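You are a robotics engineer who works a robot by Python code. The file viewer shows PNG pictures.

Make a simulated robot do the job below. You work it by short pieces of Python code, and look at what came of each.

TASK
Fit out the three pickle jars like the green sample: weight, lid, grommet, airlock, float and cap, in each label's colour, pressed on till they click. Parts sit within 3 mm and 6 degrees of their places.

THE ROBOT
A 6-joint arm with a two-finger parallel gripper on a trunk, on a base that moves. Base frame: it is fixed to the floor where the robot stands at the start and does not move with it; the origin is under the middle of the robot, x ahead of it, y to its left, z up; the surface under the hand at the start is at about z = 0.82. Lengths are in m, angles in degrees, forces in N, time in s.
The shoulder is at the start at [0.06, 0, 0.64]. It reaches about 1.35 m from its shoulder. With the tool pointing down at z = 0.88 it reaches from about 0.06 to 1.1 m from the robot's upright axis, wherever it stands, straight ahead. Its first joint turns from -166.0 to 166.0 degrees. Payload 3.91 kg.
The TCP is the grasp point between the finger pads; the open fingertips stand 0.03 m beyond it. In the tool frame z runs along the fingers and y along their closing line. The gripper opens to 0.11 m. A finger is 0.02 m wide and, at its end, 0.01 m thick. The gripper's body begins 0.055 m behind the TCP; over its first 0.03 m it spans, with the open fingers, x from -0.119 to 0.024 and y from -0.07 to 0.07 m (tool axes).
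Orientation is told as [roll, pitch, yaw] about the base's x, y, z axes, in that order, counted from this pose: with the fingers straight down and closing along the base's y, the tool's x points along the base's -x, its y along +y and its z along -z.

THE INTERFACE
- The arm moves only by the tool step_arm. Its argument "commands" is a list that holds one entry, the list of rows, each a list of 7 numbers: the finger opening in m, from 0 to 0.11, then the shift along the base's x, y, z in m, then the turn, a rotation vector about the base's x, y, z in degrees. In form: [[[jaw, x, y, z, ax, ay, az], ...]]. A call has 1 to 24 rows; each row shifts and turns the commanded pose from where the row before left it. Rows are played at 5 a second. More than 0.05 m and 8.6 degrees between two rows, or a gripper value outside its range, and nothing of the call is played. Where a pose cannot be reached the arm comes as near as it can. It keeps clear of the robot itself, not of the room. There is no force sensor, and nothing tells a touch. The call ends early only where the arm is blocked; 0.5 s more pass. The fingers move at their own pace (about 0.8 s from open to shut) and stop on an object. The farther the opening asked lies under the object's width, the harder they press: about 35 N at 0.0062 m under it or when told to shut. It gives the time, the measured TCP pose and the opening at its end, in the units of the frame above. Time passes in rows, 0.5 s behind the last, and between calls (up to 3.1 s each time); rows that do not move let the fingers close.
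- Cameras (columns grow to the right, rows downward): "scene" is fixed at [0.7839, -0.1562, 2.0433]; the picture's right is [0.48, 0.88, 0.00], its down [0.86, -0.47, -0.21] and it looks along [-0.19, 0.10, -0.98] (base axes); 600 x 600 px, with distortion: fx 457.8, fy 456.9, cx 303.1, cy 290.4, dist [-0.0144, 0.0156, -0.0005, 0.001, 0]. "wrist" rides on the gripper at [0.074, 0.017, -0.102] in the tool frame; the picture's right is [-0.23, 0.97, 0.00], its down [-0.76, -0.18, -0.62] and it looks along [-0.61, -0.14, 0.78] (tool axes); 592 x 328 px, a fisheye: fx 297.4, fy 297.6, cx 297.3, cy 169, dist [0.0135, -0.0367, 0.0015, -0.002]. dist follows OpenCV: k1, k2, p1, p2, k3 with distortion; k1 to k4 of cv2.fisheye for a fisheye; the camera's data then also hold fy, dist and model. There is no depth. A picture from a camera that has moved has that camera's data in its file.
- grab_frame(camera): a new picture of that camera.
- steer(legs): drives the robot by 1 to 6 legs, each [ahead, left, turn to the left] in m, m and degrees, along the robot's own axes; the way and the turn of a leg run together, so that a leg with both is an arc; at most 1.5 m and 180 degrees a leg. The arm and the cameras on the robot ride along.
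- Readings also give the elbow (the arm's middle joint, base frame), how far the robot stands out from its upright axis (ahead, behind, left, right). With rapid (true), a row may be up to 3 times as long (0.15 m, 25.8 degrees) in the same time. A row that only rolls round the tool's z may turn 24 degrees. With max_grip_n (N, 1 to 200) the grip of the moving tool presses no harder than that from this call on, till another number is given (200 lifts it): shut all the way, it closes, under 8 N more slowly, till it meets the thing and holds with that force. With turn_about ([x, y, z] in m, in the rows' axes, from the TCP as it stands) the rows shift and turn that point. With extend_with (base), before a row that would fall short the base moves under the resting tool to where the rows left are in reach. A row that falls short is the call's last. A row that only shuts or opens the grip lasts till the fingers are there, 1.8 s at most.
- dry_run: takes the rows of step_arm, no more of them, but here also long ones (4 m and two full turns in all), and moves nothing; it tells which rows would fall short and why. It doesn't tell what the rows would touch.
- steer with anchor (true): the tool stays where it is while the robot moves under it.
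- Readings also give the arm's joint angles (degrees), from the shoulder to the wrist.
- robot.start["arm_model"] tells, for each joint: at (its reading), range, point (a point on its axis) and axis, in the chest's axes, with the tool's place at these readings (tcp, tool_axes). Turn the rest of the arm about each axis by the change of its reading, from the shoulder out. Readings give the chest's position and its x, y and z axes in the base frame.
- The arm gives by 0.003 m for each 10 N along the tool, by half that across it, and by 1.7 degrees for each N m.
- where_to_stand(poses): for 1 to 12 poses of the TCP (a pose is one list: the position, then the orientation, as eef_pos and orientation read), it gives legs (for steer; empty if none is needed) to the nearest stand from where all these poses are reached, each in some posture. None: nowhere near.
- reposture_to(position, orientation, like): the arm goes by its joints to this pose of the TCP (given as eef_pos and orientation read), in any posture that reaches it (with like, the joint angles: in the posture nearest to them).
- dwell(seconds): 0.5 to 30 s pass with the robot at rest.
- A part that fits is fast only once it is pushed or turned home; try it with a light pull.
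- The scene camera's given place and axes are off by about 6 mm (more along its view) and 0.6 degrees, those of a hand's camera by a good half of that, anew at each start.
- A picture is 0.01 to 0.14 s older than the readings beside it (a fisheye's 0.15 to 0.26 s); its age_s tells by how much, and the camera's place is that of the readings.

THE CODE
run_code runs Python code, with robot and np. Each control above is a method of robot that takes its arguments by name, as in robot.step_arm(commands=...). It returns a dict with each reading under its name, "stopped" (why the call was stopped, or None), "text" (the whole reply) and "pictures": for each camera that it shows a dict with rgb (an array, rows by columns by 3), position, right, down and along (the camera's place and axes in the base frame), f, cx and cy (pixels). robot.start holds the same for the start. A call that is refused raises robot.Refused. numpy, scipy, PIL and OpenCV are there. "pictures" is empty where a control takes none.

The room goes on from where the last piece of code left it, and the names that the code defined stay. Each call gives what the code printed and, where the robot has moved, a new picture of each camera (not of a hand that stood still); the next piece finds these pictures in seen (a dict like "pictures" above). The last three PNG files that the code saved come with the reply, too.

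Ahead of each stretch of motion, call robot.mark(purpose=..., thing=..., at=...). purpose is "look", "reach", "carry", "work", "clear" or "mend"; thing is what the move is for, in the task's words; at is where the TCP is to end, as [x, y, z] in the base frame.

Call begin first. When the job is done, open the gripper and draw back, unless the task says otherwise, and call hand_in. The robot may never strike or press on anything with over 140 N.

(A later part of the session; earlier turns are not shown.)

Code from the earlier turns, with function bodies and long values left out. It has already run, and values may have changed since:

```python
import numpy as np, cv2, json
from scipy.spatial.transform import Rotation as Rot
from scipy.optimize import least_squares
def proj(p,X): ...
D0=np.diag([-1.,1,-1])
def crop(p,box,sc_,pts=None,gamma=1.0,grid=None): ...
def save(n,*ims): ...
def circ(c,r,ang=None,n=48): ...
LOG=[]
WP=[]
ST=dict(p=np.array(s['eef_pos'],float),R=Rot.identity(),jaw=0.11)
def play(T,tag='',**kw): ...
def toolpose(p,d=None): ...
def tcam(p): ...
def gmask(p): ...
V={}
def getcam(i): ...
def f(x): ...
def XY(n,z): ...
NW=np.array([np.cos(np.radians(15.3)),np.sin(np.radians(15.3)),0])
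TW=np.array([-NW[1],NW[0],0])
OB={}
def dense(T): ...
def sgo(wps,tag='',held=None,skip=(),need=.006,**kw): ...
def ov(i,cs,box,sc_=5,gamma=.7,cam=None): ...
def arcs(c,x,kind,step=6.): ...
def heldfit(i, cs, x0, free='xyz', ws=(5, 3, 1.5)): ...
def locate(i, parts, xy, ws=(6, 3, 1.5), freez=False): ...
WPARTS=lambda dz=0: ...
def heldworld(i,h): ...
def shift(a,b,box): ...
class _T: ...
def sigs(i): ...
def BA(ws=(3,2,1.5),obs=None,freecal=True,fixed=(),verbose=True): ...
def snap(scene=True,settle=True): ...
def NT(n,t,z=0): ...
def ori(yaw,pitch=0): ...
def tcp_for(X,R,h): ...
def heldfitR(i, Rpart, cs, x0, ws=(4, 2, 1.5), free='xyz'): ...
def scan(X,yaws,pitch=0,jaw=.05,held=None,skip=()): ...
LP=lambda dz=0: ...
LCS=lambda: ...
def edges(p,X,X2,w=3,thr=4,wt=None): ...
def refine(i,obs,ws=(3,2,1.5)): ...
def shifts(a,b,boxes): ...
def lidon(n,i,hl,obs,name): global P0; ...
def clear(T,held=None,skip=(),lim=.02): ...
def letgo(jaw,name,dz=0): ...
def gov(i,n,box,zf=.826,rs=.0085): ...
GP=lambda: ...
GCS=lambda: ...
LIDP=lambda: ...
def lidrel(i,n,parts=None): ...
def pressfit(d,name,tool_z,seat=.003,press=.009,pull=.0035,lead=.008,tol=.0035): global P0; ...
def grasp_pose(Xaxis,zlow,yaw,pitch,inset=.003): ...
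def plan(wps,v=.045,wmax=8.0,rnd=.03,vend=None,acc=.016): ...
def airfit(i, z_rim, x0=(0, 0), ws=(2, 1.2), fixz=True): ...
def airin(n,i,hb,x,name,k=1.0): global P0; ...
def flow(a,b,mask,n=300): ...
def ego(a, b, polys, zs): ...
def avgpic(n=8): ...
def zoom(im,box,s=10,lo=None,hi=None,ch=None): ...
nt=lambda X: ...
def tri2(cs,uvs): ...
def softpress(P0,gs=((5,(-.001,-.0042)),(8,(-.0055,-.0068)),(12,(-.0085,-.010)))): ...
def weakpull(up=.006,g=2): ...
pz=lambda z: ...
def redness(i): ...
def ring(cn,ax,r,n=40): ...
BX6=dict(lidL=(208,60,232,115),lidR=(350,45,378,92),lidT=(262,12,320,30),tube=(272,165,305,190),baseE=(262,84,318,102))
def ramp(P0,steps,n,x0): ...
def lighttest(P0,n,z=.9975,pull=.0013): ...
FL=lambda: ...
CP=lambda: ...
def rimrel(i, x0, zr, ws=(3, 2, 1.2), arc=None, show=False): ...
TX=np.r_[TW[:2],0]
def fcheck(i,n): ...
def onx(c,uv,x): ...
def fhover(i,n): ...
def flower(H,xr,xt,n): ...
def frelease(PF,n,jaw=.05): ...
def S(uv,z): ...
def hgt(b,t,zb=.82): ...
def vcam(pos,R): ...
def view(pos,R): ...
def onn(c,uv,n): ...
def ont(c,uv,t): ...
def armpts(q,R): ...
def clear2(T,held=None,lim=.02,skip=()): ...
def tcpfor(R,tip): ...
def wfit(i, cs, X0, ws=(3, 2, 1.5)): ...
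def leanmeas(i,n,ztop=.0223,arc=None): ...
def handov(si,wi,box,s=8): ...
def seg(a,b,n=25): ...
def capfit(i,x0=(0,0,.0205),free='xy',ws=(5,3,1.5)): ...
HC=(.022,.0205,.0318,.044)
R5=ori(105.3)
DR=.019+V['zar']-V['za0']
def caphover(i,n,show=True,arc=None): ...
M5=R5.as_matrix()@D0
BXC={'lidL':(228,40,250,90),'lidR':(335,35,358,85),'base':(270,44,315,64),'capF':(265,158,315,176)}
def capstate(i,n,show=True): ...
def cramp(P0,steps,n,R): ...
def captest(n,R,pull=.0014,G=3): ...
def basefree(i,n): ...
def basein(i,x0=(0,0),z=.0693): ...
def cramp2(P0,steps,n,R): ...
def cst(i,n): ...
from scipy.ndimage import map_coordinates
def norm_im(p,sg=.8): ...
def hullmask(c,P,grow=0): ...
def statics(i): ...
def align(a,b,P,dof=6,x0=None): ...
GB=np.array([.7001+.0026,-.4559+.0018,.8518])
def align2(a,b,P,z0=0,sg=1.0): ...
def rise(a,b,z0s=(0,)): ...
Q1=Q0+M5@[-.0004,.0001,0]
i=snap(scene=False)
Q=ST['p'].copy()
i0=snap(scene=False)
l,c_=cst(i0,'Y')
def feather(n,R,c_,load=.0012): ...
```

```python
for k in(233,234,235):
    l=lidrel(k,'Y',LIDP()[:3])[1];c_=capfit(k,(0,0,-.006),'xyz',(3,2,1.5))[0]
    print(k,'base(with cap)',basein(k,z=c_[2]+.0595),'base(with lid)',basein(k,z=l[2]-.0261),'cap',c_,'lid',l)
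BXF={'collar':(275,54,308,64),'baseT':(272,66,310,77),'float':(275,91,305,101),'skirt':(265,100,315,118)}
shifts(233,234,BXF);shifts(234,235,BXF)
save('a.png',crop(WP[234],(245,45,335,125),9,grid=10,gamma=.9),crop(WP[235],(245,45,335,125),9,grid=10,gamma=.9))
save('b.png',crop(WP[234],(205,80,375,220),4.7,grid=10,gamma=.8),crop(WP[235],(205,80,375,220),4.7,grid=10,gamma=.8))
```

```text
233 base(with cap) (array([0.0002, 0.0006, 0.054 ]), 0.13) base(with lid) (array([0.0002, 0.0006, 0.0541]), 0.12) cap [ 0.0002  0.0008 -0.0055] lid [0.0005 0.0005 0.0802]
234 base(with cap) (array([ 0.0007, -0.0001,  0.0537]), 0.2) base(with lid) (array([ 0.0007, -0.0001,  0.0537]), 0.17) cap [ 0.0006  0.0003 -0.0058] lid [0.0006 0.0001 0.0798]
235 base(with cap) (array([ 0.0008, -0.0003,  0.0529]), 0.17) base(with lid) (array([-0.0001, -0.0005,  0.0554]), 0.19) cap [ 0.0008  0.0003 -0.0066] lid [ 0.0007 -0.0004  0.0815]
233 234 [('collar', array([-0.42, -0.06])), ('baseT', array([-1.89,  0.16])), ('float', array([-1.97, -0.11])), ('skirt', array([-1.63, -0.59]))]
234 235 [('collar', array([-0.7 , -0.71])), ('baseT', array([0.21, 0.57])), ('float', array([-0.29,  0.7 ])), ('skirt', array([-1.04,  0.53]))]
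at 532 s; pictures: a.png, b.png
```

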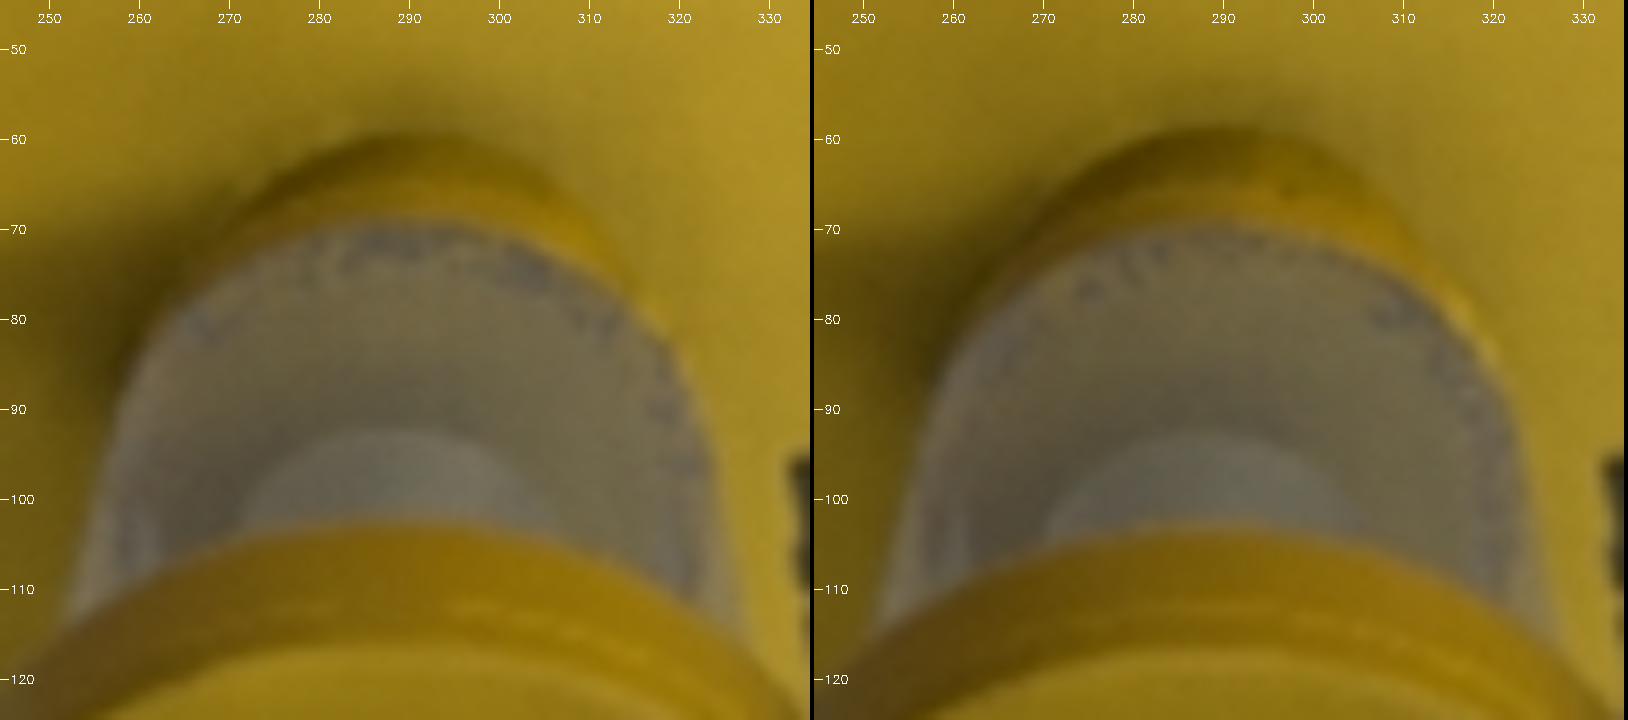

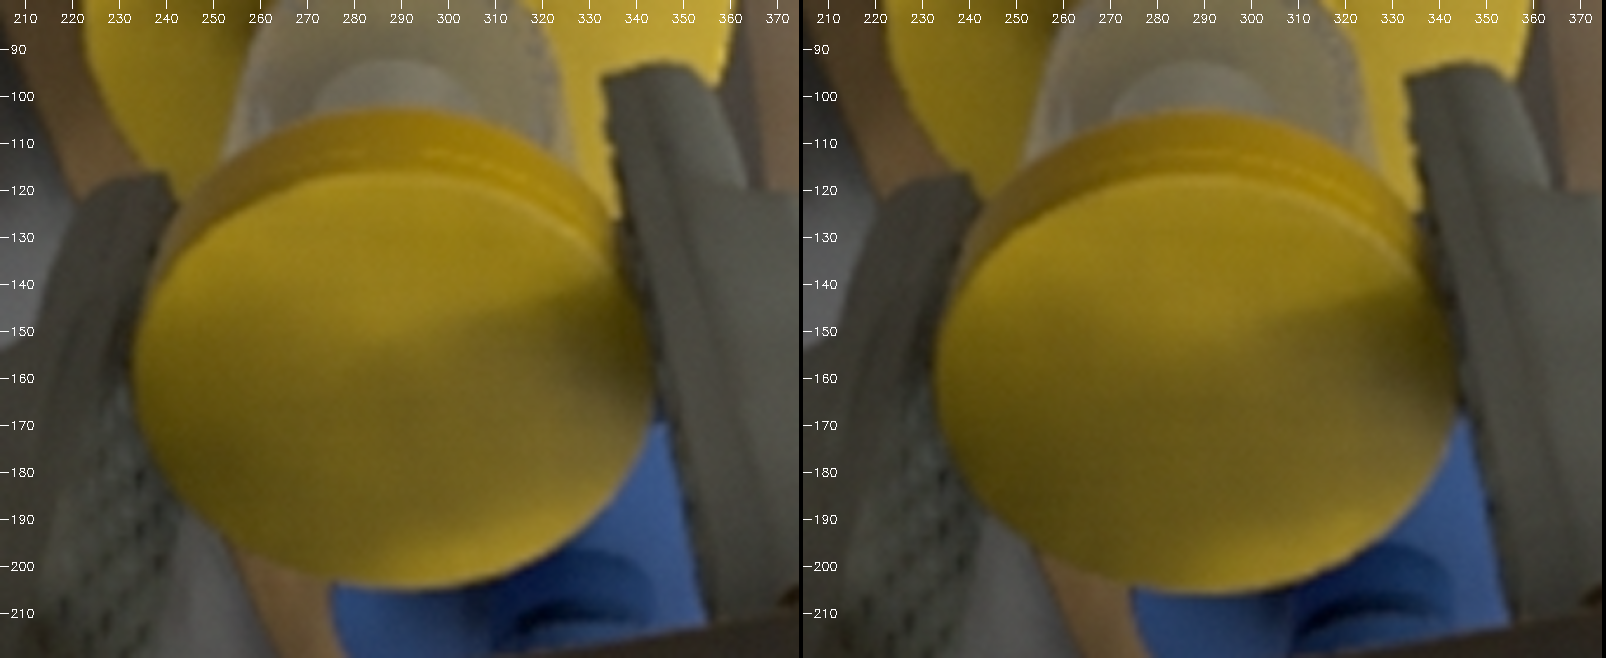

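```python
from scipy.ndimage import spline_filter
def chan(p,kind,sg=.9):
    im=p['rgb'].astype(np.float32)
    g=np.log(im.mean(2)+8) if kind=='g' else (np.log(im[...,2]+8)-np.log(im[...,0]+8))
    g=cv2.GaussianBlur(g,(0,0),sg);return g-cv2.GaussianBlur(g,(0,0),4)
def band(c,X,r_,angs,w=.0012):
    v=X[:2]-c['position'][:2];a0=np.arctan2(v[1],v[0]);a=a0+np.radians(angs)
    return np.vstack([np.c_[X[0]+(r_+dr)*np.cos(a),X[1]+(r_+dr)*np.sin(a),np.full(len(a),X[2])] for dr in np.linspace(-w,w,7)])
def partmove(a,b,x6,P,kind,dof=2,dz=0):
    ca=getcam(a);Mk=gmask(WP[a])&gmask(WP[b]);qa=proj(ca,P);m=(qa[:,1]>3)&(qa[:,1]<324);P,qa=P[m],qa[m];m=Mk[qa[:,1].astype(int),qa[:,0].astype(int)]>0;P,qa=P[m],qa[m]
    A,Bs=chan(WP[a],kind),spline_filter(chan(WP[b],kind));t,R=toolpose(WP[a]);va=map_coordinates(A,qa[:,::-1].T,order=3);x=x6*1e-3
    def f(y):
        d=np.r_[y[:2],y[2] if dof==3 else dz]*1e-3;Pb=(P+d-t-x[:3])@Rot.from_rotvec(x[3:]).as_matrix()+t;vb=map_coordinates(Bs,proj(ca,Pb)[:,::-1].T,order=3,mode='nearest',prefilter=False)
        return vb*(va.std()/vb.std())-va
    J=lambda y:np.array([(f(y+.05*e)-f(y-.05*e))/.1 for e in np.eye(dof)]).T
    o=least_squares(f,np.r_[0,0,dz][:dof].astype(float),jac=J,loss='soft_l1',f_scale=.05);d=np.r_[o.x[:2],0];return np.round(np.r_[d@NW,d@TW,o.x[2:]],2)
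def track(a,b,n='Y',cap=True):
    x=rise(a,b);c=getcam(a);X,rel,q=lidrel(a,n,LIDP()[:3]);t,R=toolpose(WP[a])
    lid=partmove(a,b,x,band(c,X,V['rl'],np.arange(70,291,2.),.002),'c')
    out=['lid n,t',lid]
    if cap:
        C=t+R@capfit(a,(0,0,rel[2]-.086),'xyz',(3,2,1.5))[0]
        cp=partmove(a,b,x,np.vstack([band(c,C,V['rc'],np.r_[-60:61:2.]),band(c,C,V['rc'],np.r_[120:241:2.])]),'g',3)
        bs=partmove(a,b,x,band(c,np.r_[X[:2],X[2]+.0261],V['ra'],np.arange(100,261,2.)),'c',2,dz=cp[2])
        out+=['base',bs,'cap n,t,z',cp]
    print('      hand n,t',np.round([x[:3]@NW,x[:3]@TW],2),*out)
for a,b in((211,212),(212,213),(222,223),(223,224),(224,226),(222,226),(226,227),(227,228),(228,229),(233,234),(234,235)):track(a,b)
```

```text
211 212 cmd 0.0 pose 0.35 moved [-0.1   0.6   0.58] rot [ 0.04  0.11 -0.06] 0.28
      hand n,t [0.06 0.6 ] lid n,t [-0.03 -0.27] base [ 0.02 -0.15] cap n,t,z [-0.02 -0.11  0.23]
212 213 cmd 1.4 pose 1.07 moved [ 0.16 -0.27  1.24] rot [ 0.07 -0.04  0.02] 0.47
      hand n,t [ 0.09 -0.3 ] lid n,t [-0.02  0.03] base [ 0.14 -0.19] cap n,t,z [ 0.07 -0.3   1.27]
222 223 cmd 0.0 pose 0.84 moved [0.02 0.01 0.84] rot [ 0.08  0.07 -0.04] 0.25
      hand n,t [0.03 0.  ] lid n,t [-0.1  -0.08] base [-0.13  0.17] cap n,t,z [ 0.08  0.68 -0.36]
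223 224 cmd 1.2 pose 0.18 moved [ 0.27 -0.22  0.34] rot [-0.04  0.    0.03] 0.24
      hand n,t [ 0.2  -0.28] lid n,t [0.1  0.06] base [ 0.28 -0.26] cap n,t,z [ 0.21 -0.29  0.34]
224 226 cmd 0.0 pose 1.04 moved [-1.04  0.04  0.48] rot [-0.18 -0.42 -0.13] 1.08
      hand n,t [-1.    0.31] lid n,t [-0.2  -0.18] base [-0.28 -0.48] cap n,t,z [-0.36 -0.91 -0.08]
222 226 cmd 1.2 pose 2.06 moved [-0.45  0.2   1.62] rot [-0.13 -0.25  0.04] 1.05
      hand n,t [-0.38  0.31] lid n,t [0.05 0.12] base [ 0.13 -0.3 ] cap n,t,z [ 0.2  -0.35  0.02]
226 227 cmd 0.0 pose 0.04 moved [ 1.16  0.17 -0.02] rot [ 0.24  0.23 -0.03] 0.6
      hand n,t [ 1.16 -0.14] lid n,t [ 0.11 -0.13] base [0.34 0.05] cap n,t,z [0.59 0.22 0.  ]
227 228 cmd 1.6 pose 0.32 moved [ 0.22 -0.24  0.4 ] rot [-0.    0.12  0.03] 0.21
      hand n,t [ 0.14 -0.29] lid n,t [-0.    0.05] base [ 0.03 -0.29] cap n,t,z [ 0.13 -0.35  0.48]
228 229 cmd 0.7 pose 1.37 moved [0.1  0.56 1.52] rot [-0.05 -0.   -0.03] 0.61
      hand n,t [0.24 0.51] lid n,t [-0.03  0.06] base [0.18 0.44] cap n,t,z [0.19 0.55 1.44]
233 234 cmd 0.0 pose -0.06 moved [-0.31 -0.28 -0.02] rot [ 0.03  0.06 -0.06] 0.19
      hand n,t [-0.38 -0.19] lid n,t [-0.15 -0.15] base [ 0.25 -0.6 ] cap n,t,z [ 0.14 -0.55  0.22]
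234 235 cmd 1.77 pose 1.31 moved [-0.4  -0.13  1.61] rot [ 0.    0.02 -0.01] 0.41
      hand n,t [-0.42 -0.02] lid n,t [ 0.07 -0.11] base [-0.23  0.  ] cap n,t,z [-0.46  0.06  2.08]
at 532 s; pictures: none, as the robot has not moved
```

```python
def track2(a,b,n):
    x=rise(a,b);c=getcam(a);X,rel,q=lidrel(a,n,LIDP()[:3])
    lid=partmove(a,b,x,band(c,X,V['rl'],np.arange(100,261,2.),.002),'c')
    bs=partmove(a,b,x,band(c,np.r_[X[:2],X[2]+.0261],V['ra'],np.arange(115,246,2.)),'c')
    rm=partmove(a,b,x,np.vstack([band(c,np.r_[X[:2],X[2]+DR],r_,np.arange(120,241,2.),.0009) for r_ in(V['rari'],V['rar'])]),'g')
    tb=partmove(a,b,x,band(c,np.r_[X[:2],X[2]+DR-.017],.004,np.arange(-90,91,6.),.001),'c')
    print('      hand n,t',np.round([x[:3]@NW,x[:3]@TW],2),'lid',lid,'base',bs,'rim',rm,'tube',tb)
for a,b,n in((151,152,'R'),(152,153,'R'),(153,154,'R'),(154,155,'R'),(165,166,'B'),(166,167,'B'),(178,179,'Y'),(179,180,'Y'),(180,181,'Y'),(181,182,'Y')):track2(a,b,n)
print('presses');
for a,b,n in((146,147,'R'),(147,148,'R'),(148,149,'R'),(149,150,'R'),(159,160,'B'),(160,161,'B'),(161,162,'B'),(162,163,'B'),(172,173,'Y'),(173,174,'Y'),(174,175,'Y'),(175,176,'Y')):
    x=rise(a,b);print('     tube shift',shift(WP[a],WP[b],BX6['tube']),'dev',np.round((toolpose(WP[b])[0]-WP[b]['e']['cp'])[2]*1e3,1))
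```

```text
151 152 cmd 0.0 pose 0.12 moved [ 0.92 -0.9   0.18] rot [ 0.21  0.42 -0.08] 0.52
      hand n,t [ 0.65 -1.11] lid [ 0.39 -0.91] base [ 0.39 -0.98] rim [ 0.68 -1.32] tube [ 0.55 -1.12]
152 153 cmd 1.3 pose 1.06 moved [ 0.37 -0.11 -0.11] rot [-0.    0.12  0.01] 0.2
      hand n,t [ 0.33 -0.2 ] lid [ 0.26 -0.14] base [ 0.31 -0.1 ] rim [ 0.37 -0.12] tube [ 0.36 -0.16]
153 154 cmd 0.8 pose 0.06 moved [-0.11  0.22  0.05] rot [-0.04  0.01  0.03] 0.14
      hand n,t [-0.05  0.24] lid [-0.02  0.21] base [-0.07  0.23] rim [-0.14  0.22] tube [-0.14  0.21]
154 155 cmd 0.0 pose 2.68 moved [-0.55  0.41  2.22] rot [-0.14 -0.07  0.01] 0.59
      hand n,t [-0.42  0.54] lid [-0.33  0.6 ] base [-0.43  0.89] rim [-0.5   1.21] tube [-0.3   1.46]
165 166 cmd 1.3 pose 0.0 moved [0.17 0.04 0.03] rot [-0.01  0.03 -0.02] 0.19
      hand n,t [ 0.17 -0.01] lid [ 0.14 -0.03] base [ 0.14 -0.02] rim [ 0.17 -0.02] tube [0.17 0.02]
166 167 cmd 0.0 pose 1.63 moved [-0.46  0.52  2.42] rot [-0.06 -0.02  0.07] 0.74
      hand n,t [-0.31  0.62] lid [-0.46  0.08] base [-0.59  0.22] rim [-0.54  0.14] tube [-0.66  0.15]
178 179 cmd 1.4 pose 1.12 moved [0.01 0.58 1.28] rot [ 0.01 -0.08 -0.09] 0.49
      hand n,t [0.17 0.56] lid [ 0.25 -0.17] base [ 0.21 -0.33] rim [ 0.22 -0.4 ] tube [ 0.23 -0.42]
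179 180 cmd 0.0 pose 0.1 moved [-0.06 -0.45  0.11] rot [ 0.04 -0.14 -0.07] 0.39
      hand n,t [-0.18 -0.42] lid [-0.12 -0.31] base [-0.1  -0.46] rim [-0.25 -0.61] tube [-0.14 -0.55]
180 181 cmd 1.2 pose 0.21 moved [ 0.44 -0.21  0.21] rot [-0.03 -0.   -0.03] 0.52
      hand n,t [ 0.37 -0.31] lid [ 0.28 -0.26] base [ 0.44 -0.3 ] rim [ 0.41 -0.44] tube [ 0.47 -0.44]
181 182 cmd 0.0 pose 2.47 moved [-0.02 -0.12  2.2 ] rot [-0.    0.05  0.03] 0.6
      hand n,t [-0.05 -0.11] lid [-0.34  0.27] base [-0.43  0.51] rim [-0.39  0.55] tube [-0.47  0.96]
presses
146 147 cmd -6.5 pose -4.27 moved [ 0.73 -0.16 -3.72] rot [ 0.05  0.13 -0.08] 0.58
     tube shift [ 1.04 -0.11] dev 2.5
147 148 cmd -2.0 pose -0.51 moved [ 0.37 -0.19 -0.68] rot [ 0.    0.11 -0.02] 0.23
     tube shift [-0.29  1.11] dev 3.9
148 149 cmd -2.4 pose -3.26 moved [-0.13 -0.35 -2.93] rot [ 0.09 -0.25 -0.04] 0.34
     tube shift [-1.04  5.35] dev 3.1
149 150 cmd -2.6 pose 0.52 moved [-0.1   0.29 -0.28] rot [-0.07 -0.17  0.02] 0.36
     tube shift [-0.1   0.51] dev 6.2
159 160 cmd -7.0 pose -2.94 moved [ 0.15  0.44 -2.36] rot [-0.11 -0.01 -0.02] 0.61
     tube shift [0.27 0.75] dev 3.5
160 161 cmd -2.0 pose -1.94 moved [ 0.44 -0.03 -1.78] rot [-0.15  0.06 -0.17] 0.57
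     tube shift [-0.38  2.66] dev 3.5
161 162 cmd -2.4 pose -0.79 moved [ 0.35  0.06 -1.4 ] rot [-0.06  0.03 -0.08] 0.39
     tube shift [-0.3   2.81] dev 5.1
162 163 cmd -2.6 pose -0.3 moved [ 0.03  0.06 -0.26] rot [-0.03 -0.07 -0.04] 0.37
     tube shift [-0.04  0.35] dev 7.4
172 173 cmd -7.0 pose -4.79 moved [-0.6  -0.8  -3.41] rot [-0.1  -0.35 -0.15] 0.44
     tube shift [ 0.07 -0.06] dev 3.5
173 174 cmd -2.0 pose -2.05 moved [-0.69 -0.2  -0.97] rot [-0.13 -0.15 -0.07] 0.38
     tube shift [-0.04  1.02] dev 3.4
174 175 cmd -2.4 pose -0.45 moved [-0.11  0.2  -1.  ] rot [-0.05 -0.02  0.01] 0.35
     tube shift [-0.33  2.08] dev 5.4
175 176 cmd -2.6 pose -1.34 moved [-0.34 -0.03 -0.66] rot [-0.13 -0.28 -0.05] 0.41
     tube shift [0.23 1.5 ] dev 6.6
at 532 s; pictures: none, as the robot has not moved
```

```python
Q1=np.r_[ST['p'][:2],1.0263]
robot.mark(purpose='mend',thing='yellow grommet',at=(Q1+[0,0,-.006]).tolist())
play([(Q1+[0,0,dz],R5,0.) for dz in(.001,-.001,-.003,-.0048,-.006)],'press',max_grip_n=9)
ia=snap(scene=False);cst(ia,'Y');rise(234,ia)
```

```text
[235] press t=533.5 rows=5 pos=[ 0.8582 -0.1634  1.0254] dev_mm=[-3.3 -0.9  5.1] ori=[ -0.4   0.  105.4] w=0.0436 j=[11.7, 21.8, 0.0, 66.6, 0.2, 91.0, -117.1] 
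pic 236 s61 tool=[ 0.8583 -0.1639  1.0255] dev_mm=[-3.3 -1.3  5.2] rot=[ 0.08 -0.41  0.17] w=0.0436
236 lid [0.0002 0.0003 0.0793] 0.34 cap [ 0.0008  0.0003 -0.0066] 0.24 lid-cap 0.0859 rel-cmd -0.941
234 236 cmd -6.2 pose -1.64 moved [-0.39  0.52 -1.09] rot [-0.21 -0.43  0.13] 0.29
at 534 s; pictures: scene, wrist
```

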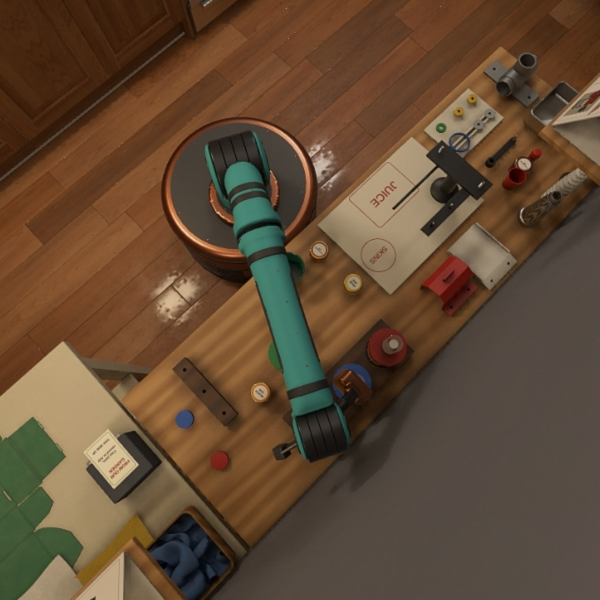

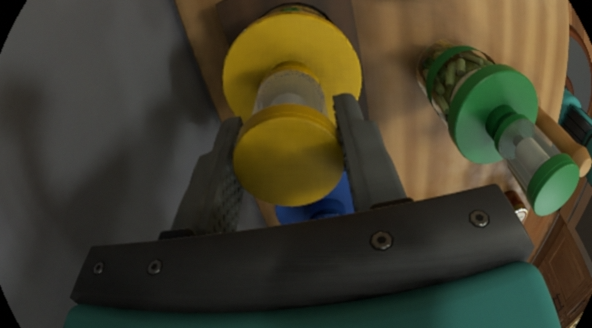

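```python
play([(Q1+[0,0,dz],R5,0.) for dz in(-.0045,-.003,-.0017,-.0007)],'ease')
ib=snap(scene=False);cst(ib,'Y');track(ia,ib)
play([(Q1+[0,0,-.0003]+f_*.0008*TX,R5,0.) for f_ in(.5,1)],'probe',max_grip_n=4)
ic=snap(scene=False);cst(ic,'Y');track(ib,ic)
```

```text
[236] ease t=534.9 rows=4 pos=[ 0.8583 -0.1633  1.0254] dev_mm=[-3.2 -0.8 -0.2] ori=[ -0.4   0.  105.4] w=0.044 j=[11.7, 21.8, 0.0, 66.6, 0.2, 91.0, -117.1] 
pic 237 s61 tool=[ 0.8578 -0.1639  1.0256] dev_mm=[-3.8 -1.3  0. ] rot=[ 0.11 -0.42  0.18] w=0.044
237 lid [ 0.0004 -0.0001  0.0794] 0.29 cap [ 0.0007  0.0003 -0.0067] 0.23 lid-cap 0.086 rel-cmd -0.9462
236 237 cmd 5.3 pose 0.08 moved [-0.52 -0.14  0.17] rot [ 0.04 -0.05 -0.06] 0.17
      hand n,t [-0.54 -0.  ] lid n,t [-0.09 -0.16] base [-0.43 -0.04] cap n,t,z [-0.51 -0.03  0.22]
[237] probe t=536.2 rows=2 pos=[ 0.8594 -0.1626  1.0257] dev_mm=[-1.9 -0.8 -0.3] ori=[  0.    0.2 105.5] w=0.044 j=[11.5, 21.8, 0.0, 66.5, -0.2, 91.4, -117.0] 
pic 238 s61 tool=[ 0.8589 -0.1624  1.0262] dev_mm=[-2.4 -0.7  0.2] rot=[-0.22 -0.    0.2 ] w=0.044
238 lid [ 0.001  -0.0003  0.0796] 0.26 cap [ 0.0008  0.0003 -0.0067] 0.22 lid-cap 0.0863 rel-cmd -0.9464
237 238 cmd 0.4 pose 0.63 moved [0.12 1.05 0.35] rot [-0.34  0.37  0.02] 0.5
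      hand n,t [0.39 0.98] lid n,t [0.08 0.05] base [-0.17  0.88] cap n,t,z [0.45 1.13 0.18]
at 537 s; pictures: scene, wrist
```

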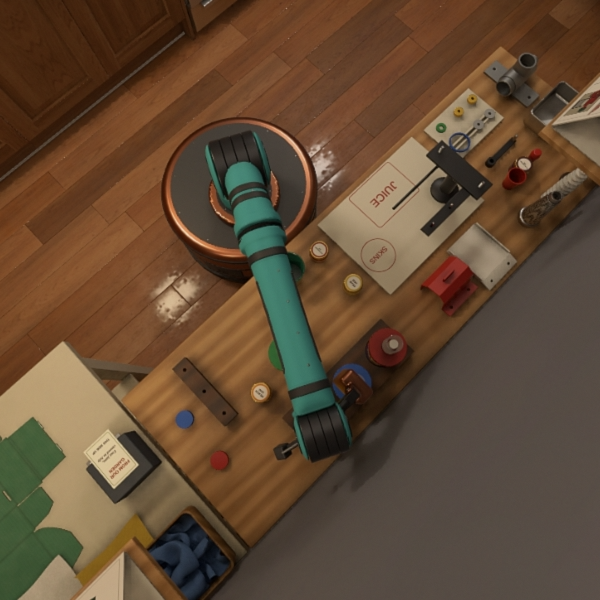

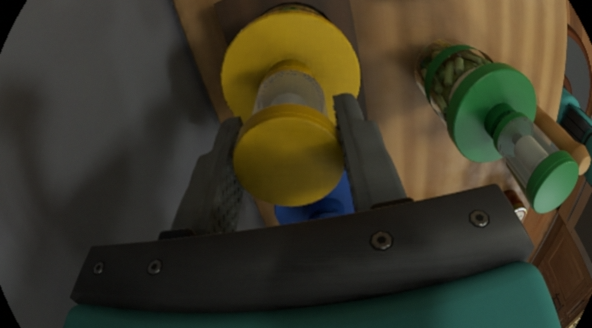

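```python
pY=Q1+[0,0,-.0003]+.0002*TX
robot.mark(purpose='clear',thing='yellow cap',at=(pY+[0,0,.06]).tolist())
play([(pY,R5,.06)],'open')
wps=[(pY+[0,0,.062],R5,.062),(NT(.66,-.52,1.03),R5,.06),(GB+[0,0,.05],R5,.058),(GB,R5,.058)]
T=plan(wps,vend=.004)
print(len(T),clear(dense(T),None,()))
robot.mark(purpose='reach',thing='blue cap',at=GB.tolist())
play(T,'reach cB')
i=snap();x,Es,q=capfit(i,(0,0,.0208));print(x,q,capfit(i,x,'xyz',(2,1.5))[::2])
```

```text
[238] open t=537.5 rows=1 pos=[ 0.8598 -0.163   1.0259] dev_mm=[-1.7 -0.6 -0.1] ori=[  0.    0.2 105.5] w=0.06 j=[11.5, 21.9, 0.0, 66.4, -0.2, 91.5, -117.0] 
14 {('fingers', 'aYj'): (0.0053, 0)}
[238] reach cB t=540.8 rows=14 pos=[ 0.7002 -0.4554  0.8527] dev_mm=[-2.5 -1.3  0.9] ori=[  0.2  -0.3 105.4] w=0.058 j=[35.5, 20.0, 0.0, 87.5, 0.0, 72.6, -140.9] 
pic 239 s62 tool=[ 0.7007 -0.455   0.8528] dev_mm=[-2.  -0.9  1. ] rot=[0.13 0.24 0.1 ] w=0.058
[0.0008 0.0002 0.0208] 0.25 (array([0.0011, 0.0003, 0.0202]), 0.11)
at 541 s; pictures: scene, wrist
```

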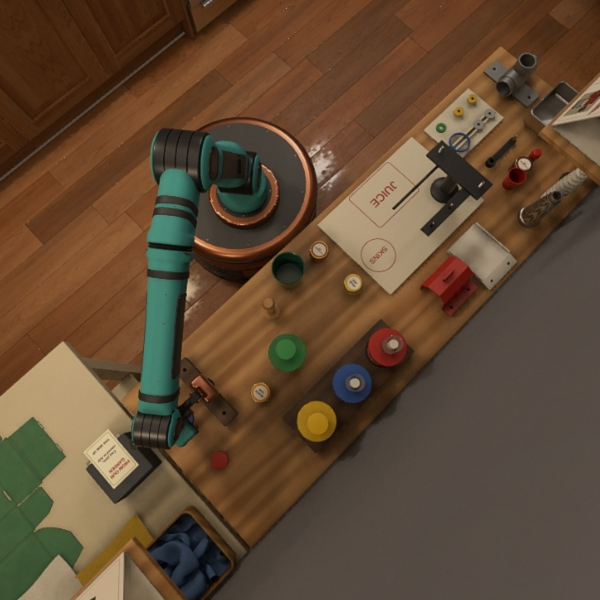

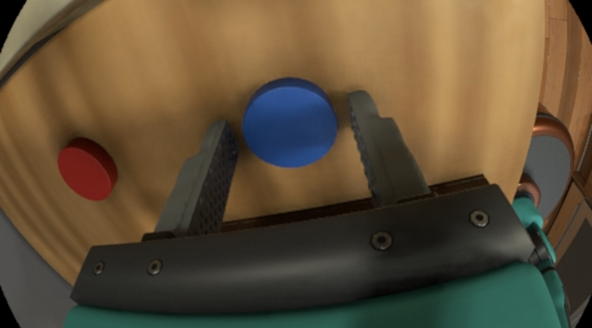

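```python
g=GB+M5@[.0007,0,0]
play([(g,R5,.051),(g,R5,0.)],'grip cB',max_grip_n=8)
H=np.array([.8255+.0025,-.0488+.0016,1.081])
wps=[(g+[0,0,.06],R5,0),(np.array([.745,-.27,1.075]),R5,0),(H+[-.025,-.045,.024],R5,0),(H,R5,0)]
T=plan(wps,vend=.004,acc=.014)
print(len(T),clear(dense(T),HC,()),LOG[-1]['w'])
if .042<LOG[-1]['w']<.046:
    robot.mark(purpose='carry',thing='blue cap',at=H.tolist())
    play(T,'carry cB');i=snap();m=caphover(i,'B')
```

```text
[239] grip cB t=542.6 rows=2 pos=[ 0.6997 -0.4567  0.8515] dev_mm=[-3.2 -1.9 -0.3] ori=[  0.    0.  105.4] w=0.044 j=[35.5, 20.0, 0.0, 87.5, 0.1, 72.4, -141.0] 
16 {('held', 'aBj'): (0.0192, 31)} 0.044
[239] carry cB t=546.7 rows=16 pos=[ 0.8254 -0.0489  1.0817] dev_mm=[-2.6 -1.7  0.7] ori=[  0.1   0.  105.4] w=0.044 j=[3.7, 17.4, 0.0, 67.1, 0.2, 95.4, -109.1] 
pic 240 s63 tool=[ 0.8255 -0.0483  1.0815] dev_mm=[-2.5 -1.1  0.5] rot=[0.11 0.11 0.09] w=0.044
lid [ 0.8254 -0.0484  0.9462] [ 0.0004 -0.      0.1353] 0.14 | base [ 0.0006 -0.0003  0.1087] 0.09 | rim [0.0001 0.0001 0.0531] 0.3 | cap [0.0005 0.0002 0.0205] 0.24 | skirt [ 0.0006 -0.      0.0315] 0.13 load 2.3
at 547 s; pictures: scene, wrist, a.png
```

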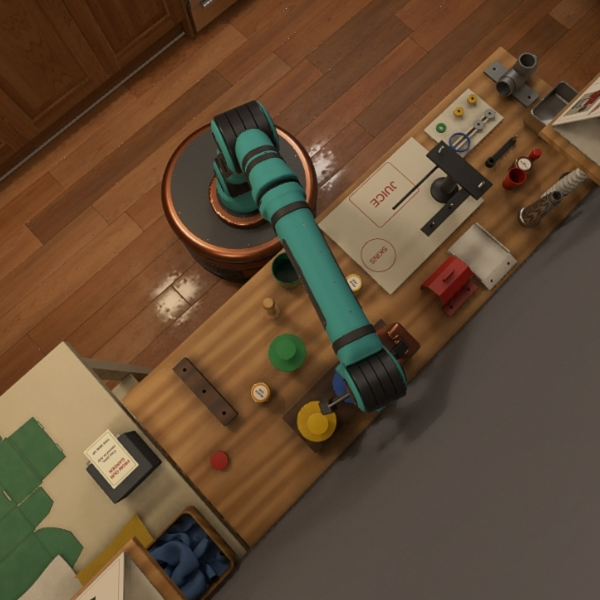

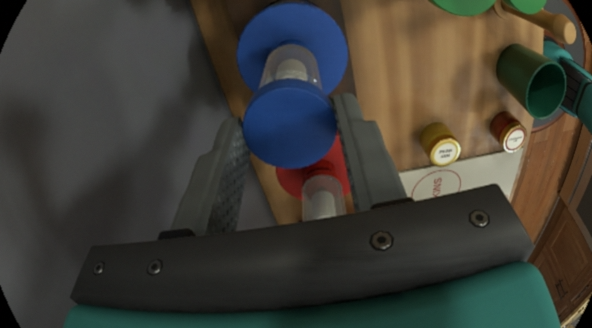

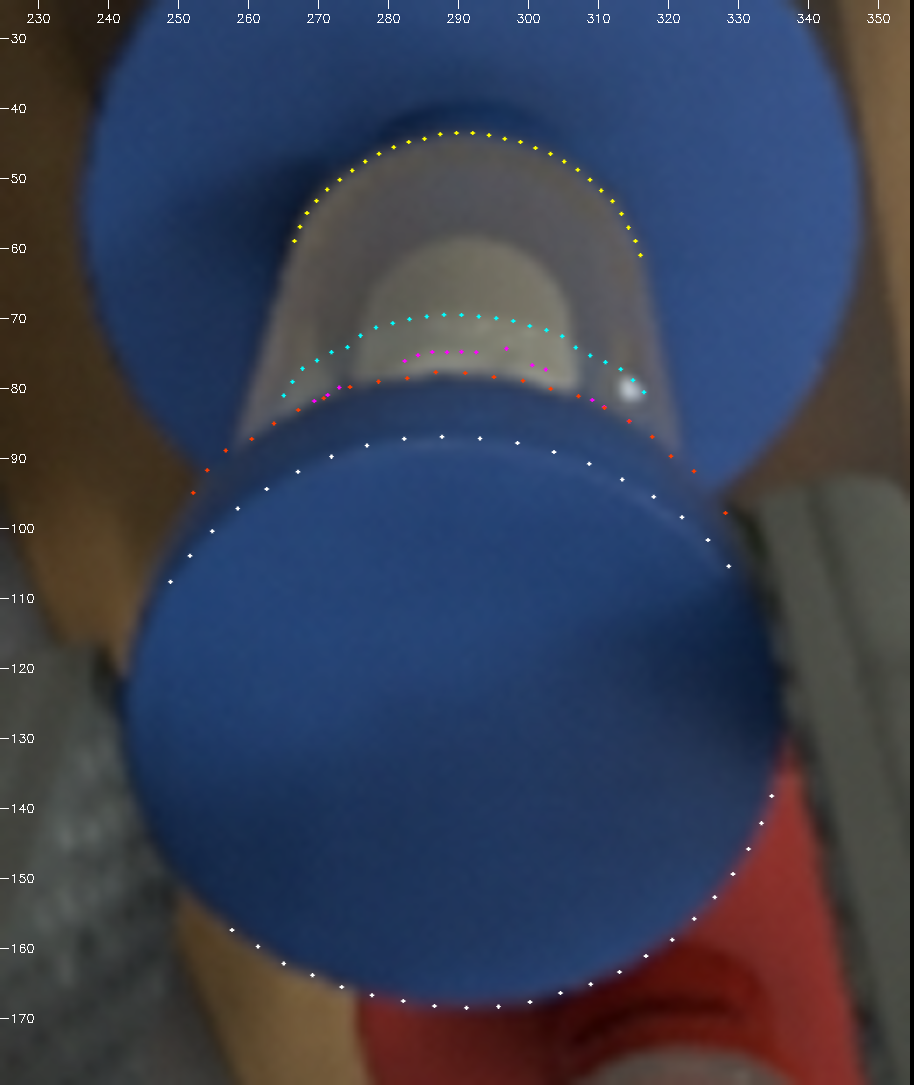

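```python
PC=np.r_[H[:2],1.0595]+M5@[-.0002,-.0001,0]
robot.mark(purpose='carry',thing='blue cap',at=(PC+[0,0,-.0075]).tolist())
play([(PC+[0,0,dz],R5,0.) for dz in(.017,.010,.005,.0015,-.0005,-.002)],'enter cB',max_grip_n=5)
i=snap(scene=False);capstate(i,'B',False)
```

```text
[240] enter cB t=548.9 rows=6 pos=[ 0.8257 -0.0483  1.0581] dev_mm=[-2.3 -1.3  0.6] ori=[  0.1   0.  105.4] w=0.0448 j=[3.7, 17.0, 0.0, 70.2, 0.2, 92.7, -109.1] 
pic 241 s63 tool=[ 0.8253 -0.0484  1.0578] dev_mm=[-2.7 -1.4  0.3] rot=[0.   0.12 0.09] w=0.0448
   lid [0.0005 0.0005 0.1109] 0.25 | base [0.0007 0.0003 0.0842] | cap [0.0005 0.0002 0.0205] 0.24 [0.0006 0.0002 0.0202] | load -2.0 | top over rim 0.0085
at 549 s; pictures: scene, wrist
```

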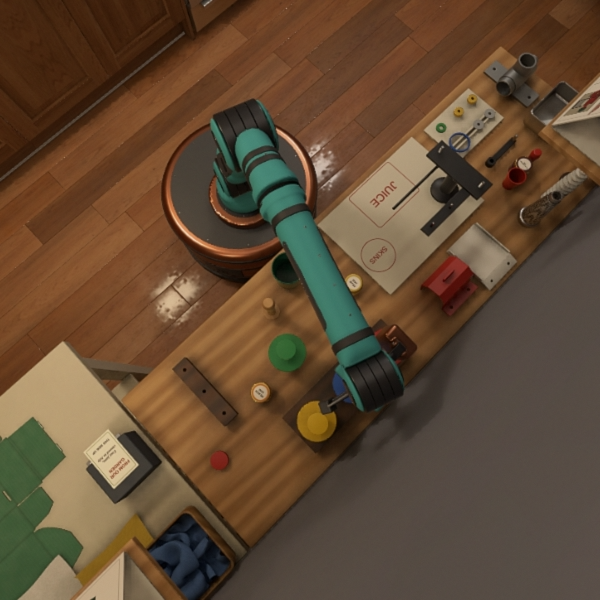

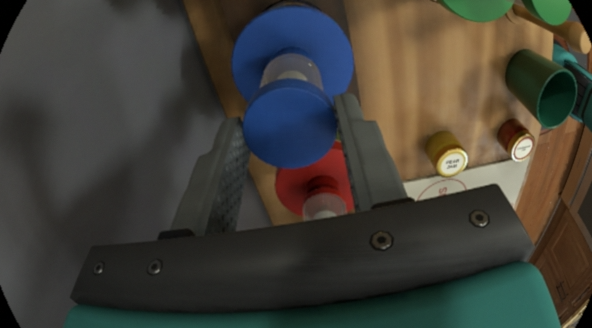

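```python
_st0=statics
def statics(i):
    P=[_st0(i)];c=getcam(i);Mk=cv2.erode(gmask(WP[i]),np.ones((9,9),np.uint8));t,R=toolpose(WP[i])
    own=hullmask(c,np.vstack([circ((t[0],t[1],z),r_,n=24) for z,r_ in((.946,.048),(1.035,.026),(t[2]-.02,.026))]),2)
    for n in'RBY':
        xy=XY('L'+n,0)[:2]
        if np.hypot(*(xy-t[:2]))<.05:continue
        for z,r_ in((V['zL'],V['rl']),(V['zL']+.0261,V['ra'])):
            g=np.vstack([circ((xy[0],xy[1],z),r_+dr,n=120) for dr in np.linspace(-.002,.002,5)]);q=proj(c,g)
            m=(q[:,0]>3)&(q[:,0]<588)&(q[:,1]>3)&(q[:,1]<324);g,q=g[m],q[m];yy,xx=q[:,1].astype(int),q[:,0].astype(int);P.append(g[(Mk[yy,xx]>0)&(own[yy,xx]==0)])
    for nm,r_ in(('jam2',.02),('jam3',.021),('jam',.022)):
        x,y,_,z=OB[nm];g=np.vstack([circ((x,y,z-.003),r,n=60) for r in np.linspace(.004,r_,9)]);q=proj(c,g)
        m=(q[:,0]>3)&(q[:,0]<588)&(q[:,1]>3)&(q[:,1]<324);g,q=g[m],q[m];P.append(g[Mk[q[:,1].astype(int),q[:,0].astype(int)]>0])
    return np.vstack(P)
def track(a,b,n='Y'):
    x=rise(a,b);c=getcam(a);X,rel,q=lidrel(a,n,LIDP()[:3]);t,R=toolpose(WP[a])
    lid=partmove(a,b,x,band(c,X,V['rl'],np.arange(70,291,2.),.002),'c')
    C=t+R@capfit(a,(0,0,min(rel[2]-.086,.0205)),'xyz',(3,2,1.5))[0]
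    cp=partmove(a,b,x,np.vstack([band(c,C,V['rc'],np.r_[-60:61:2.]),band(c,C,V['rc'],np.r_[120:241:2.])]),'g',3)
    bs=partmove(a,b,x,band(c,np.r_[X[:2],X[2]+.0261],V['ra'],np.arange(100,261,2.)),'c',2)
    print('      hand n,t',np.round([x[:3]@NW,x[:3]@TW],2),'lid',lid,'base',bs,'cap n,t,z',cp,'dev z',round((toolpose(WP[b])[0]-WP[b]['e']['cp'])[2]*1e3,1));return x,lid,cp
PS_=np.r_[(PC+M5@[0,.0002,0])[:2],1.0522]
robot.mark(purpose='work',thing='blue cap',at=(PS_+[0,0,-.007]).tolist())
last=241
for G,dzs in((5,(.0035,.0015,-.001)),(8,(-.002,-.003))):
    play([(PS_+[0,0,dz],R5,0.) for dz in dzs],'press',max_grip_n=G);i=snap(scene=False);cst(i,'B');track(last,i,'B');last=i
```

```text
[241] press t=550.3 rows=3 pos=[ 0.8241 -0.0498  1.0529] dev_mm=[-3.8 -2.8  1.7] ori=[  0.    0.  105.4] w=0.0448 j=[3.7, 16.9, 0.0, 70.7, 0.2, 92.2, -109.1] 
pic 242 s63 tool=[ 0.8248 -0.0492  1.0533] dev_mm=[-3.  -2.1  2.1] rot=[0.12 0.01 0.09] w=0.0448
242 lid [0.0003 0.0003 0.1075] 0.24 cap [0.0007 0.0002 0.0201] 0.13 lid-cap 0.0874 rel-cmd -0.9437
241 242 cmd -6.3 pose -4.56 moved [-0.46 -0.49 -3.16] rot [ 0.03 -0.14 -0.01] 0.54
      hand n,t [-0.58 -0.35] lid [-0.11 -0.15] base [-0.2  -0.14] cap n,t,z [-0.56 -0.45 -2.91] dev z 2.1
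[242] press t=551.4 rows=2 pos=[ 0.825  -0.0493  1.052 ] dev_mm=[-2.9 -2.3  2.8] ori=[  0.    0.  105.4] w=0.0448 j=[3.7, 16.9, 0.0, 70.9, 0.2, 92.0, -109.1] 
pic 243 s63 tool=[ 0.8244 -0.0489  1.0527] dev_mm=[-3.4 -1.9  3.5] rot=[0.1  0.02 0.12] w=0.0444
243 lid [0.0004 0.0003 0.1059] 0.23 cap [0.0007 0.0002 0.0187] 0.13 lid-cap 0.0872 rel-cmd -0.9433
242 243 cmd -2.0 pose -0.53 moved [-0.07  0.18 -1.49] rot [-0.02 -0.03 -0.02] 0.39
      hand n,t [-0.02  0.19] lid [-0.02 -0.01] base [-0.02  0.03] cap n,t,z [ 0.01  0.1  -0.04] dev z 3.5
at 552 s; pictures: scene, wrist
```

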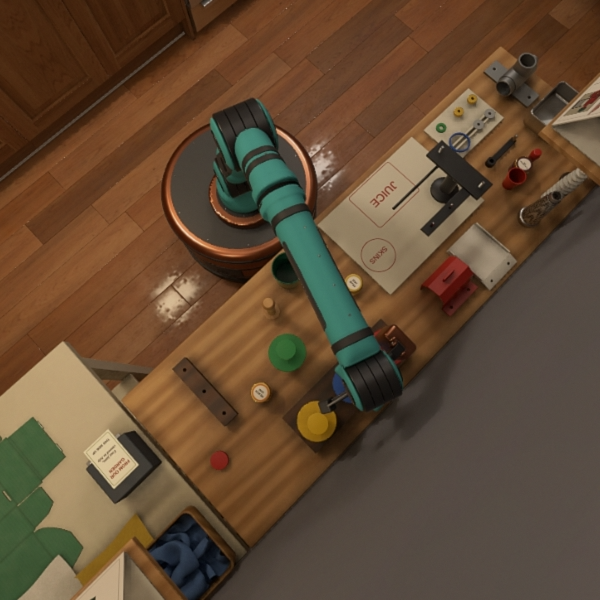

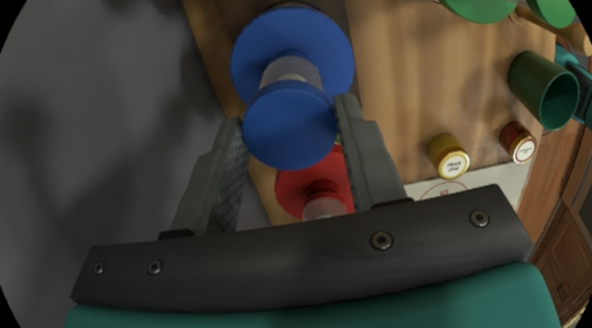

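```python
for G,dzs in((12,(-.004,-.005)),(12,(-.006,-.0068))):
    play([(PS_+[0,0,dz],R5,0.) for dz in dzs],'press',max_grip_n=G);i=snap(scene=False);l,c_=cst(i,'B');x,lid,cp=track(last,i,'B');last=i
    if cp[2]<-.9:break
```

```text
[243] press t=552.4 rows=2 pos=[ 0.8248 -0.0492  1.0519] dev_mm=[-3.1 -2.2  4.7] ori=[ -0.1   0.1 105.4] w=0.0446 j=[3.7, 16.9, 0.0, 70.9, 0.1, 91.9, -109.1] 
pic 244 s63 tool=[ 0.8243 -0.0488  1.0526] dev_mm=[-3.5 -1.7  5.4] rot=[ 0.05 -0.08  0.12] w=0.0446
244 lid [0.0005 0.0004 0.1056] 0.24 cap [0.0007 0.0003 0.0186] 0.14 lid-cap 0.087 rel-cmd -0.9416
243 244 cmd -2.0 pose -0.12 moved [-0.14  0.05 -0.05] rot [-0.03 -0.08 -0.02] 0.23
      hand n,t [-0.12  0.09] lid [-0.05 -0.04] base [-0.03  0.01] cap n,t,z [-0.09  0.09 -0.07] dev z 5.4
[244] press t=553.5 rows=2 pos=[ 0.8259 -0.0479  1.0495] dev_mm=[-2.  -0.9  4.1] ori=[ -0.1   0.1 105.4] w=0.0442 j=[3.7, 16.9, 0.0, 71.2, 0.1, 91.7, -109.1] 
pic 245 s63 tool=[ 0.8255 -0.0485  1.0499] dev_mm=[-2.4 -1.4  4.5] rot=[-0.01 -0.08  0.05] w=0.0444
245 lid [0.0006 0.0005 0.1034] 0.22 cap [0.0007 0.0002 0.0177] 0.13 lid-cap 0.0857 rel-cmd -0.942
244 245 cmd -1.8 pose -2.68 moved [-0.05  0.2  -1.99] rot [-0.03 -0.01  0.02] 0.41
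      hand n,t [0.  0.2] lid [0.01 0.01] base [0.06 0.04] cap n,t,z [-0.04  0.21 -1.03] dev z 4.5
at 554 s; pictures: scene, wrist
```

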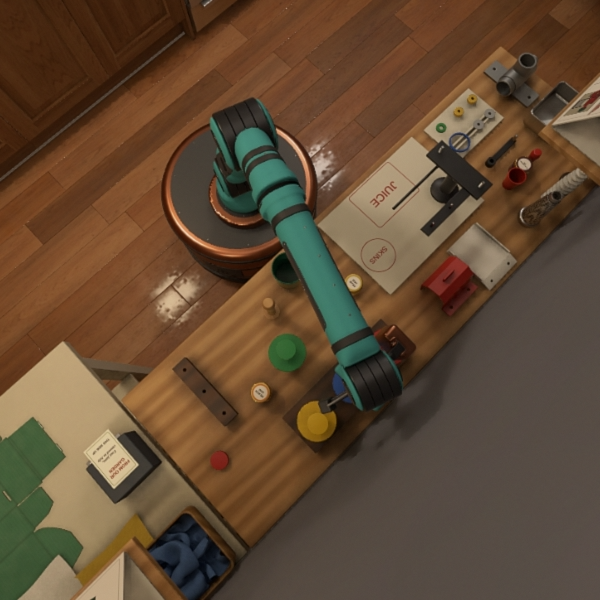

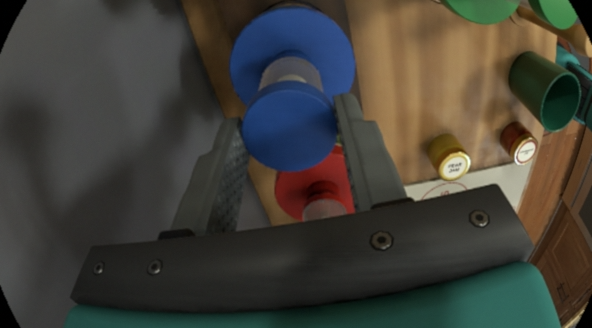

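```python
Q=ST['p'].copy()
play([(Q,R5,.05),(Q,R5,.05)],'open');i0=snap(scene=False);l,c_=cst(i0,'B')
```

```text
[245] open t=555.0 rows=2 pos=[ 0.8245 -0.0492  1.0458] dev_mm=[-3.4 -2.2  0.4] ori=[  0.1   0.  105.4] w=0.0516 j=[3.7, 16.9, 0.0, 71.6, 0.2, 91.4, -109.1] 
pic 246 s63 tool=[ 0.8255 -0.0489  1.0453] dev_mm=[-2.4 -1.8 -0.1] rot=[0.02 0.14 0.11] w=0.0516
246 lid [0.0002 0.0005 0.0992] 0.25 cap [0.0004 0.0006 0.0128] 0.14 lid-cap 0.0863 rel-cmd -0.9462
at 556 s; pictures: scene, wrist
```

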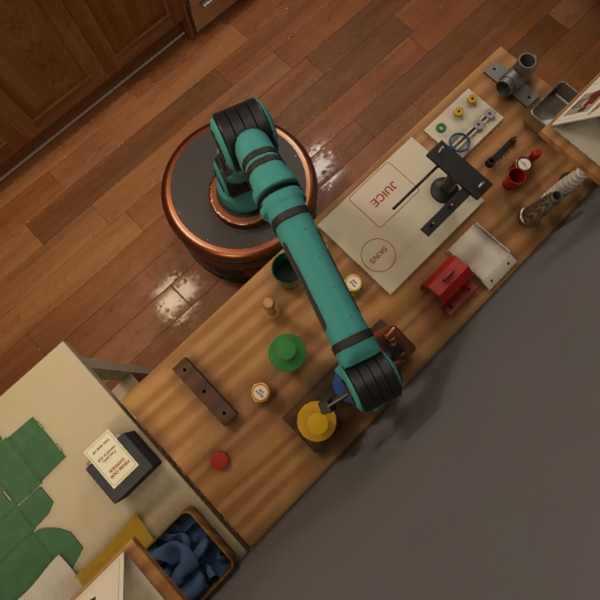

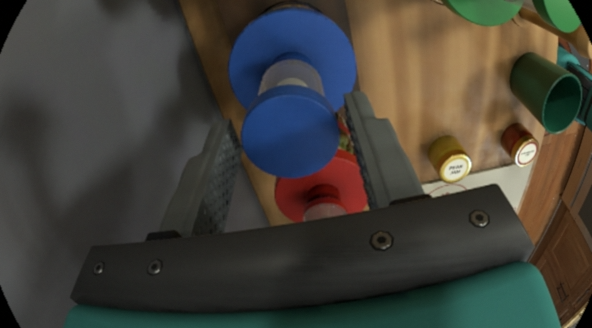

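```python
robot.mark(purpose='work',thing='blue cap',at=(ST['p']+[0,0,.001]).tolist())
i1,i2=feather('B',R5,c_,load=.0011)
track(i0,i1,'B');track(i1,i2,'B')
```

```text
[246] lightgrip t=556.8 rows=2 pos=[ 0.8242 -0.049   1.046 ] dev_mm=[-3.4 -1.9  0.6] ori=[  0.1   0.1 105.4] w=0.0447 j=[3.7, 16.8, 0.0, 71.7, 0.1, 91.3, -109.1] 
pic 247 s63 tool=[ 0.8251 -0.0487  1.0462] dev_mm=[-2.6 -1.6  0.8] rot=[-0.09  0.08  0.11] w=0.0447
247 lid [0.0005 0.0004 0.099 ] 0.24 cap [0.0007 0.0002 0.0131] 0.19 lid-cap 0.0859 rel-cmd -0.9464
[247] pull t=558.3 rows=3 pos=[ 0.8244 -0.049   1.0461] dev_mm=[-3.2 -1.9 -1.1] ori=[  0.1   0.1 105.4] w=0.0447 j=[3.7, 16.8, 0.0, 71.6, 0.1, 91.4, -109.1] 
pic 248 s63 tool=[ 0.8256 -0.0483  1.0474] dev_mm=[-2.1 -1.2  0.2] rot=[-0.01  0.1   0.09] w=0.0447
248 lid [0.0005 0.0002 0.1012] 0.24 cap [0.0007 0.0002 0.0126] 0.14 lid-cap 0.0886 rel-cmd -0.946
247 248 cmd 1.76 pose 1.21 moved [-0.04 -0.06  1.91] rot [0.05 0.03 0.01] 0.41
247 248 [('capFar', array([-0.11, -0.02]))]
246 247 cmd 0.0 pose 0.86 moved [-0.11  0.25  0.3 ] rot [-0.12 -0.04  0.  ] 0.26
      hand n,t [-0.04  0.27] lid [ 0.1  -0.03] base [ 0.06 -0.04] cap n,t,z [ 0.3  -0.04  0.06] dev z 0.8
247 248 cmd 1.76 pose 1.21 moved [-0.04 -0.06  1.91] rot [0.05 0.03 0.01] 0.41
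      hand n,t [-0.06 -0.05] lid [ 0.01 -0.09] base [-0.04 -0.08] cap n,t,z [-0.13 -0.12  2.54] dev z 0.2
at 559 s; pictures: scene, wrist
```

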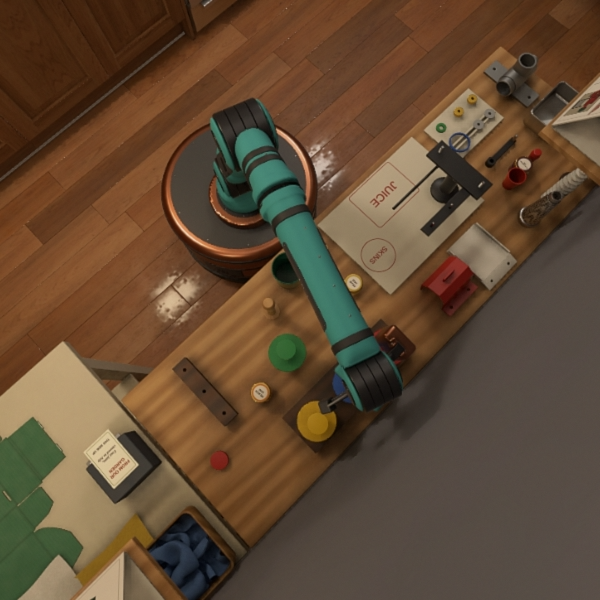

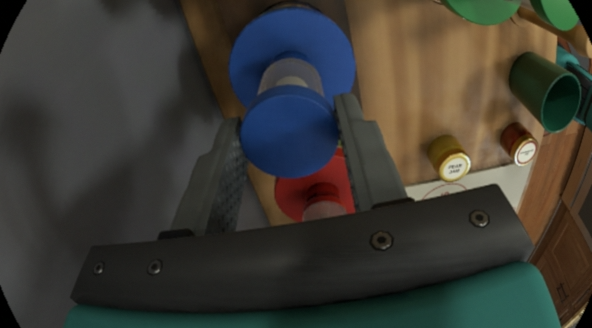

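```python
PB=np.r_[ST['p'][:2],1.0457]
robot.mark(purpose='work',thing='blue cap',at=(PB+[0,0,-.009]).tolist())
play([(PB+[0,0,dz],R5,0.) for dz in(.004,.0062,.0062,.004,.001,-.002,-.0045,-.007,-.009)],'lift, press',max_grip_n=16)
ia=snap(scene=False);cst(ia,'B');track(247,ia,'B')
```

```text
[248] lift, press t=560.9 rows=9 pos=[ 0.8243 -0.0486  1.0434] dev_mm=[-3.3 -1.5  6.7] ori=[  0.    0.1 105.5] w=0.0447 j=[3.7, 16.8, 0.0, 72.0, 0.1, 91.0, -109.1] 
pic 249 s63 tool=[ 0.8244 -0.0478  1.0432] dev_mm=[-3.2 -0.7  6.5] rot=[-0.01 -0.02  0.23] w=0.0441
249 lid [ 0.0006 -0.      0.0969] 0.23 cap [0.0007 0.0002 0.0111] 0.13 lid-cap 0.0858 rel-cmd -0.9398
247 249 cmd -8.7 pose -2.96 moved [-0.55  0.08 -2.32] rot [-0.02 -0.06  0.04] 0.36
      hand n,t [-0.51  0.22] lid [-0.05 -0.01] base [-0.3   0.02] cap n,t,z [-0.47  0.22 -0.38] dev z 6.5
at 561 s; pictures: scene, wrist
```

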